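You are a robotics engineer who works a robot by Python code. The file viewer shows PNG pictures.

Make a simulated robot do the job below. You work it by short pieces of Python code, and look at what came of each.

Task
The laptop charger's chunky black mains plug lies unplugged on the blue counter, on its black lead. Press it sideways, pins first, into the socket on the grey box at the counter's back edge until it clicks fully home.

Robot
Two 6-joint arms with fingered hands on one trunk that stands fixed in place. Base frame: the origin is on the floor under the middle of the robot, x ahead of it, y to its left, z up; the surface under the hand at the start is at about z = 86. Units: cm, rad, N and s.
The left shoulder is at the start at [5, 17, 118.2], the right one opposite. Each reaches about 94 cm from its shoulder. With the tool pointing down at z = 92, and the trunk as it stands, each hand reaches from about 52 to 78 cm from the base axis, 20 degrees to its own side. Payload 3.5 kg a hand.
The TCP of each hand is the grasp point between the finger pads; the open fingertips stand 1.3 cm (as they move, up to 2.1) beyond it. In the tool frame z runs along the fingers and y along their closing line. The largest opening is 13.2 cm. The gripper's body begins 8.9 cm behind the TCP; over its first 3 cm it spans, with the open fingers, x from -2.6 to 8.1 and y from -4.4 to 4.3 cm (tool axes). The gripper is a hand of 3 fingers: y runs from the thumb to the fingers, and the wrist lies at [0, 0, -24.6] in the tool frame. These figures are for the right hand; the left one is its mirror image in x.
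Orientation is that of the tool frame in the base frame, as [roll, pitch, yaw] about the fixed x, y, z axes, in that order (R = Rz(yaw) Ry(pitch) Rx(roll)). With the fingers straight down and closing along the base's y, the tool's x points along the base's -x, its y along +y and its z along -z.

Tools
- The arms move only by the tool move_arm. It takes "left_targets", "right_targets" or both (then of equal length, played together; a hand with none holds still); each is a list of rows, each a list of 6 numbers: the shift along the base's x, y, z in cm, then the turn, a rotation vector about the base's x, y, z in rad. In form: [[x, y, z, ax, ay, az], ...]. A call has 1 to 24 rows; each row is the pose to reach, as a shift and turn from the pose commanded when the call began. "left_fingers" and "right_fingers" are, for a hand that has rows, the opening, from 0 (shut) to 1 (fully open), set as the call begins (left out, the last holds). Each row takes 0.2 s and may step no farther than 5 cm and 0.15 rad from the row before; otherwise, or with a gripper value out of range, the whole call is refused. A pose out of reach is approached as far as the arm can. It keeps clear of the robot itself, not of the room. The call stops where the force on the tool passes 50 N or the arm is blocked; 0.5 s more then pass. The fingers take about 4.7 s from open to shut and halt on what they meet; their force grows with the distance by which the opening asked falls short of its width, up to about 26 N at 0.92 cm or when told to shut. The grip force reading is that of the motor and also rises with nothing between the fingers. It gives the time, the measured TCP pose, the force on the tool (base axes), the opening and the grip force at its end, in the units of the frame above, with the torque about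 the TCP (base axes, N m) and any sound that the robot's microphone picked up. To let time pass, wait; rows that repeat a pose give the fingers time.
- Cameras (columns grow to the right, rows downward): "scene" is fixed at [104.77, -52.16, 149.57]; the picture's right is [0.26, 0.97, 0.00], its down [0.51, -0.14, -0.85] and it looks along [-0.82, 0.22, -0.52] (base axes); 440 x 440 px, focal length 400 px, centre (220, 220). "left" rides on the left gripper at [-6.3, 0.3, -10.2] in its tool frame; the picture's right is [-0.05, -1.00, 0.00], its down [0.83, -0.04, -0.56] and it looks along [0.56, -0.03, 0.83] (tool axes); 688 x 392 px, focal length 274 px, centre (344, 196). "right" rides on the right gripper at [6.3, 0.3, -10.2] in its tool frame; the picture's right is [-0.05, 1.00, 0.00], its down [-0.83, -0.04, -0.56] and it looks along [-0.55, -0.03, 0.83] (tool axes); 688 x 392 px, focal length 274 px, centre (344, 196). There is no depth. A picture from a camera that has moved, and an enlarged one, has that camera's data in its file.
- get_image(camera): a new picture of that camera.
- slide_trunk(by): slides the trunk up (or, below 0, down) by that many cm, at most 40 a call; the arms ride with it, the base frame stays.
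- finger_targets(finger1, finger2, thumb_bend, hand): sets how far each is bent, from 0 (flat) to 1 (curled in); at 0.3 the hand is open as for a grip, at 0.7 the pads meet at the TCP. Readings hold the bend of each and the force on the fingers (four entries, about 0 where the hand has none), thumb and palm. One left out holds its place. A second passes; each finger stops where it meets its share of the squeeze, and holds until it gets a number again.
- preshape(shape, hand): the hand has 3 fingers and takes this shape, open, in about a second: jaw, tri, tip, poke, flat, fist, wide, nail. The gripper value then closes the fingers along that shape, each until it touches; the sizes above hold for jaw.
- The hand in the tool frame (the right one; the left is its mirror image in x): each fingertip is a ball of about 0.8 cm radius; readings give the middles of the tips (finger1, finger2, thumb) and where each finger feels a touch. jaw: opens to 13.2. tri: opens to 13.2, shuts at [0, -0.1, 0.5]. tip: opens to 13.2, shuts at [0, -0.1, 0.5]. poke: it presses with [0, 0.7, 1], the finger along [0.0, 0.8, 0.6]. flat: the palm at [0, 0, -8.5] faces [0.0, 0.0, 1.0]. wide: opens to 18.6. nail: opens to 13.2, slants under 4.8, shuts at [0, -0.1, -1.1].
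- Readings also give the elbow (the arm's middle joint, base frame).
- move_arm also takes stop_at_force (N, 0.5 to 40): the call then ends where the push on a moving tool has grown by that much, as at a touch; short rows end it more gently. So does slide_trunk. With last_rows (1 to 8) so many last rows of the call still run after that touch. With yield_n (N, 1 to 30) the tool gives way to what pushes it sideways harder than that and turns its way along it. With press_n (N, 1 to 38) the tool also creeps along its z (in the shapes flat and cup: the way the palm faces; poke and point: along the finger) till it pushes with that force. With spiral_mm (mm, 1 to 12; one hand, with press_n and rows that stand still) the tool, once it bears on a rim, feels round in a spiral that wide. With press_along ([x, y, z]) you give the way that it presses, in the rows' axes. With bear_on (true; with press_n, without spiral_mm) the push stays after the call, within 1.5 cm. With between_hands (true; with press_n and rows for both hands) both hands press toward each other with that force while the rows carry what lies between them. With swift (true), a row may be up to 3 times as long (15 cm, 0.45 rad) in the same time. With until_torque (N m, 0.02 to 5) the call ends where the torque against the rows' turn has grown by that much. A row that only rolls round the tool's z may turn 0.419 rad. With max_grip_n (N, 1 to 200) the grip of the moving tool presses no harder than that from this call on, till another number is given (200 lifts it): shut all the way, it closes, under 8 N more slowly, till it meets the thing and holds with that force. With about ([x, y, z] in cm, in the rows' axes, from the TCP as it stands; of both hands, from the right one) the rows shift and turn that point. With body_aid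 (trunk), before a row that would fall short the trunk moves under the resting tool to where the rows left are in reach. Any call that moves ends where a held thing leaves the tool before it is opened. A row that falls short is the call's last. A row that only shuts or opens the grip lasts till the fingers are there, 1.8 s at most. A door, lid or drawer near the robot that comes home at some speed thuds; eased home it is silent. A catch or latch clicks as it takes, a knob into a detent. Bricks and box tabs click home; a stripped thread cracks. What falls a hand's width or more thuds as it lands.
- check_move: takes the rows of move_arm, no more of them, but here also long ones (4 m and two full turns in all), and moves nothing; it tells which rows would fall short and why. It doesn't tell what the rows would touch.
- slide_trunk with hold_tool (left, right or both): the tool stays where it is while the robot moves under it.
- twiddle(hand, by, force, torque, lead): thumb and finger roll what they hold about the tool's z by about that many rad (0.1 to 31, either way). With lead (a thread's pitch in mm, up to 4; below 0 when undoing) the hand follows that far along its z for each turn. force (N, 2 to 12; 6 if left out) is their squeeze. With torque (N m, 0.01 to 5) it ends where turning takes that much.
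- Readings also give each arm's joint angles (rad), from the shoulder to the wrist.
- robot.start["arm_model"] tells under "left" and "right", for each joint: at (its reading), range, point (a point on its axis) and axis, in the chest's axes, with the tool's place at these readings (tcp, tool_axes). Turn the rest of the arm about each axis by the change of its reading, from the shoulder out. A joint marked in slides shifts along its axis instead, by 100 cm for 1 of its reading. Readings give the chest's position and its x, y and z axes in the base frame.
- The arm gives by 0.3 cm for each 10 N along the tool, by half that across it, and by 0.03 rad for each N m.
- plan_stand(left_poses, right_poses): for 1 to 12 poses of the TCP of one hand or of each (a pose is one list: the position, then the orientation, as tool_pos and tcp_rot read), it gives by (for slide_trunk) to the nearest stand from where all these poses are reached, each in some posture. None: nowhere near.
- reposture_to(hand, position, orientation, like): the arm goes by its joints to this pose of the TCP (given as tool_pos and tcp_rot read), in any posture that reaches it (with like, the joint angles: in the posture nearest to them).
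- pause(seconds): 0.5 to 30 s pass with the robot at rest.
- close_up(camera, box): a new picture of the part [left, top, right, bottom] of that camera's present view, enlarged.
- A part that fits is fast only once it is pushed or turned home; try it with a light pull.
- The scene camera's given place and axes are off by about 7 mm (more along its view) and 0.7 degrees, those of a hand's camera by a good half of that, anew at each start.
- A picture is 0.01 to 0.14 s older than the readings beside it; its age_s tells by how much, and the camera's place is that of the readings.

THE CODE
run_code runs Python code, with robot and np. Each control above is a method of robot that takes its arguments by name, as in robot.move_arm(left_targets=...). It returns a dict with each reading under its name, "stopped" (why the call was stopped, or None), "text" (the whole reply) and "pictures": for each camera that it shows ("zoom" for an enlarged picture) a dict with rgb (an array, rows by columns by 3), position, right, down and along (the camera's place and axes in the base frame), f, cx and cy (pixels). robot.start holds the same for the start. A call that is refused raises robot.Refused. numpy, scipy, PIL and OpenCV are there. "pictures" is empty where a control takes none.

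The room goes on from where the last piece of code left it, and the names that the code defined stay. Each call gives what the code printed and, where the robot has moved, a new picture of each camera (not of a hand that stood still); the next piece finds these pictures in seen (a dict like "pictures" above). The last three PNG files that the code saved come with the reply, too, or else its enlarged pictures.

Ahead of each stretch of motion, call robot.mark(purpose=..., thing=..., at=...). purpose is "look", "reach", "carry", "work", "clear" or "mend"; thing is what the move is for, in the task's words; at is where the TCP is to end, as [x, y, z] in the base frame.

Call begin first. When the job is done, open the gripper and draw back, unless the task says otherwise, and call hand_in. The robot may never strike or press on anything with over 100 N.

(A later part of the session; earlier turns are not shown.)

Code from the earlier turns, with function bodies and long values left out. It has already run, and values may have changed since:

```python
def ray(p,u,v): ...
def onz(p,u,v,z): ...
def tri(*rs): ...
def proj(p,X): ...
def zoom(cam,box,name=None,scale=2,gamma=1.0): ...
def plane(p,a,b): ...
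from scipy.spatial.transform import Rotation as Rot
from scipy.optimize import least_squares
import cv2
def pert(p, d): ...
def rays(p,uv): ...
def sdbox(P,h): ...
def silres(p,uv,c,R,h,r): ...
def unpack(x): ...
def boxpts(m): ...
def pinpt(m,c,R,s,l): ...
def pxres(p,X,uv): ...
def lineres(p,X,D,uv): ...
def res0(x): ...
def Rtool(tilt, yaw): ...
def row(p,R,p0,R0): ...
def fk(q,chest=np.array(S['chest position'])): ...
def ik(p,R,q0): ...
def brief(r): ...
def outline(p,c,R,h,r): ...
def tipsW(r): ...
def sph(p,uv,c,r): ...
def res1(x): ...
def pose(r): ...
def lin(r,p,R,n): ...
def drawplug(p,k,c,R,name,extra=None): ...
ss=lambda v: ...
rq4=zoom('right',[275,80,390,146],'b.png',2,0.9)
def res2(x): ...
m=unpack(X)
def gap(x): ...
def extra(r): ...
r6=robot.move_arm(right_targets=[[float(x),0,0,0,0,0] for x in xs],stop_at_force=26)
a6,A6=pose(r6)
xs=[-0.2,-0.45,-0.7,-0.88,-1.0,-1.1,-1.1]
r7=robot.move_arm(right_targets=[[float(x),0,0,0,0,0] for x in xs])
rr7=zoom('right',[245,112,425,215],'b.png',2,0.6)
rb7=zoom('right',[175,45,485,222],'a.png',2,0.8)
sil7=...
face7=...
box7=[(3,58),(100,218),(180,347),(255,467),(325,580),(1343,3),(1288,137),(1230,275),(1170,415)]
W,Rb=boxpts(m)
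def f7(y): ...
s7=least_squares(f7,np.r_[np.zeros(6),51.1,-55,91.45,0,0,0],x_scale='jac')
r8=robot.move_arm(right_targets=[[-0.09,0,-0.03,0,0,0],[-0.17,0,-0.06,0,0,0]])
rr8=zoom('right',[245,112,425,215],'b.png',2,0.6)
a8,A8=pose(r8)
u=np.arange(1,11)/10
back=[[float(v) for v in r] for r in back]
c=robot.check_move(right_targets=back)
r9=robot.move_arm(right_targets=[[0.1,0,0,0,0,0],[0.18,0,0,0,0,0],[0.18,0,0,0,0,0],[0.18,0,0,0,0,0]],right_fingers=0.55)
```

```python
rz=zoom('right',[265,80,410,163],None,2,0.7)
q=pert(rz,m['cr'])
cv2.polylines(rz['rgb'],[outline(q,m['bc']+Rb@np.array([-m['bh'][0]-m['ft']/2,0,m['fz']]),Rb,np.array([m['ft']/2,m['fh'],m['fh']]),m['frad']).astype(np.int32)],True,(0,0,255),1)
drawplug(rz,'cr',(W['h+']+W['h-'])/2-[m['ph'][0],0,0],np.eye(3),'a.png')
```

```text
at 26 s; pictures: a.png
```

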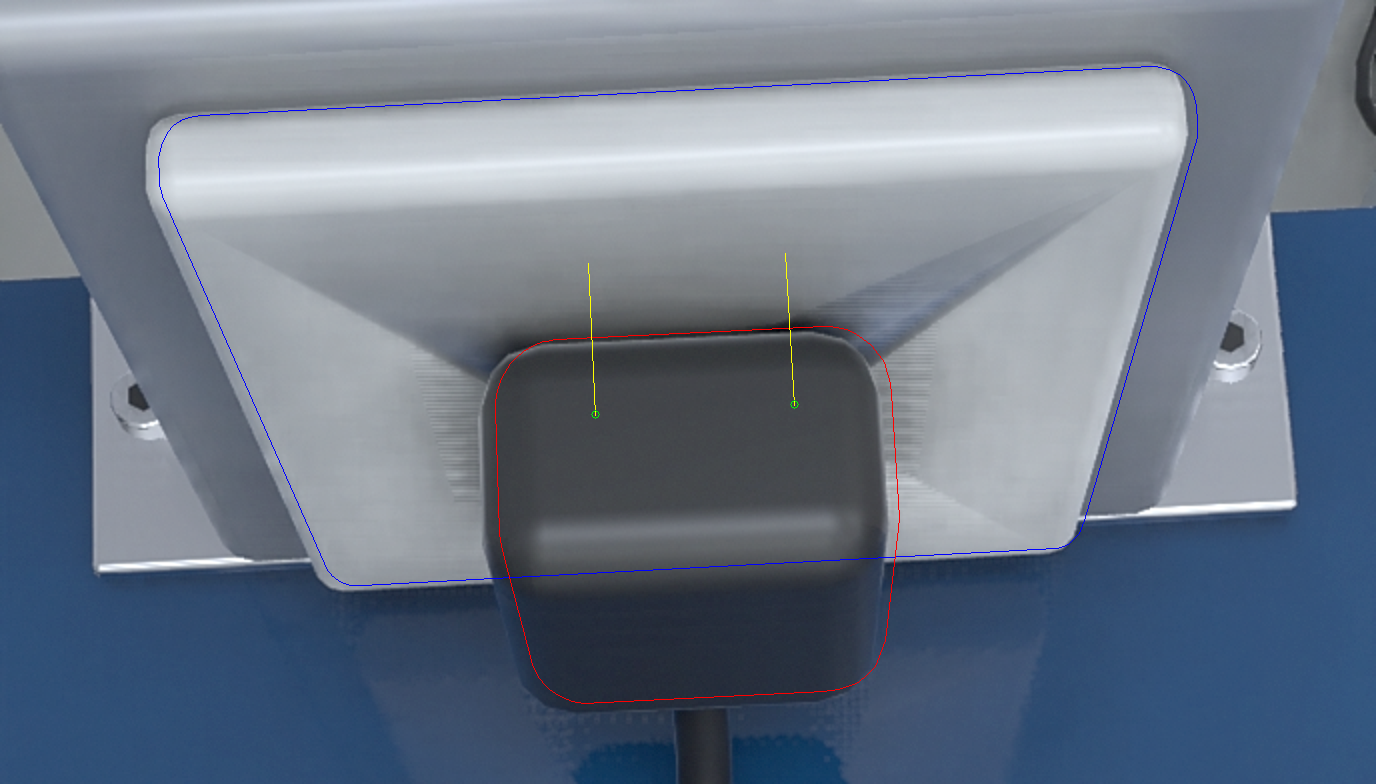

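Request:
hand_in()

```text
Handed in.
```

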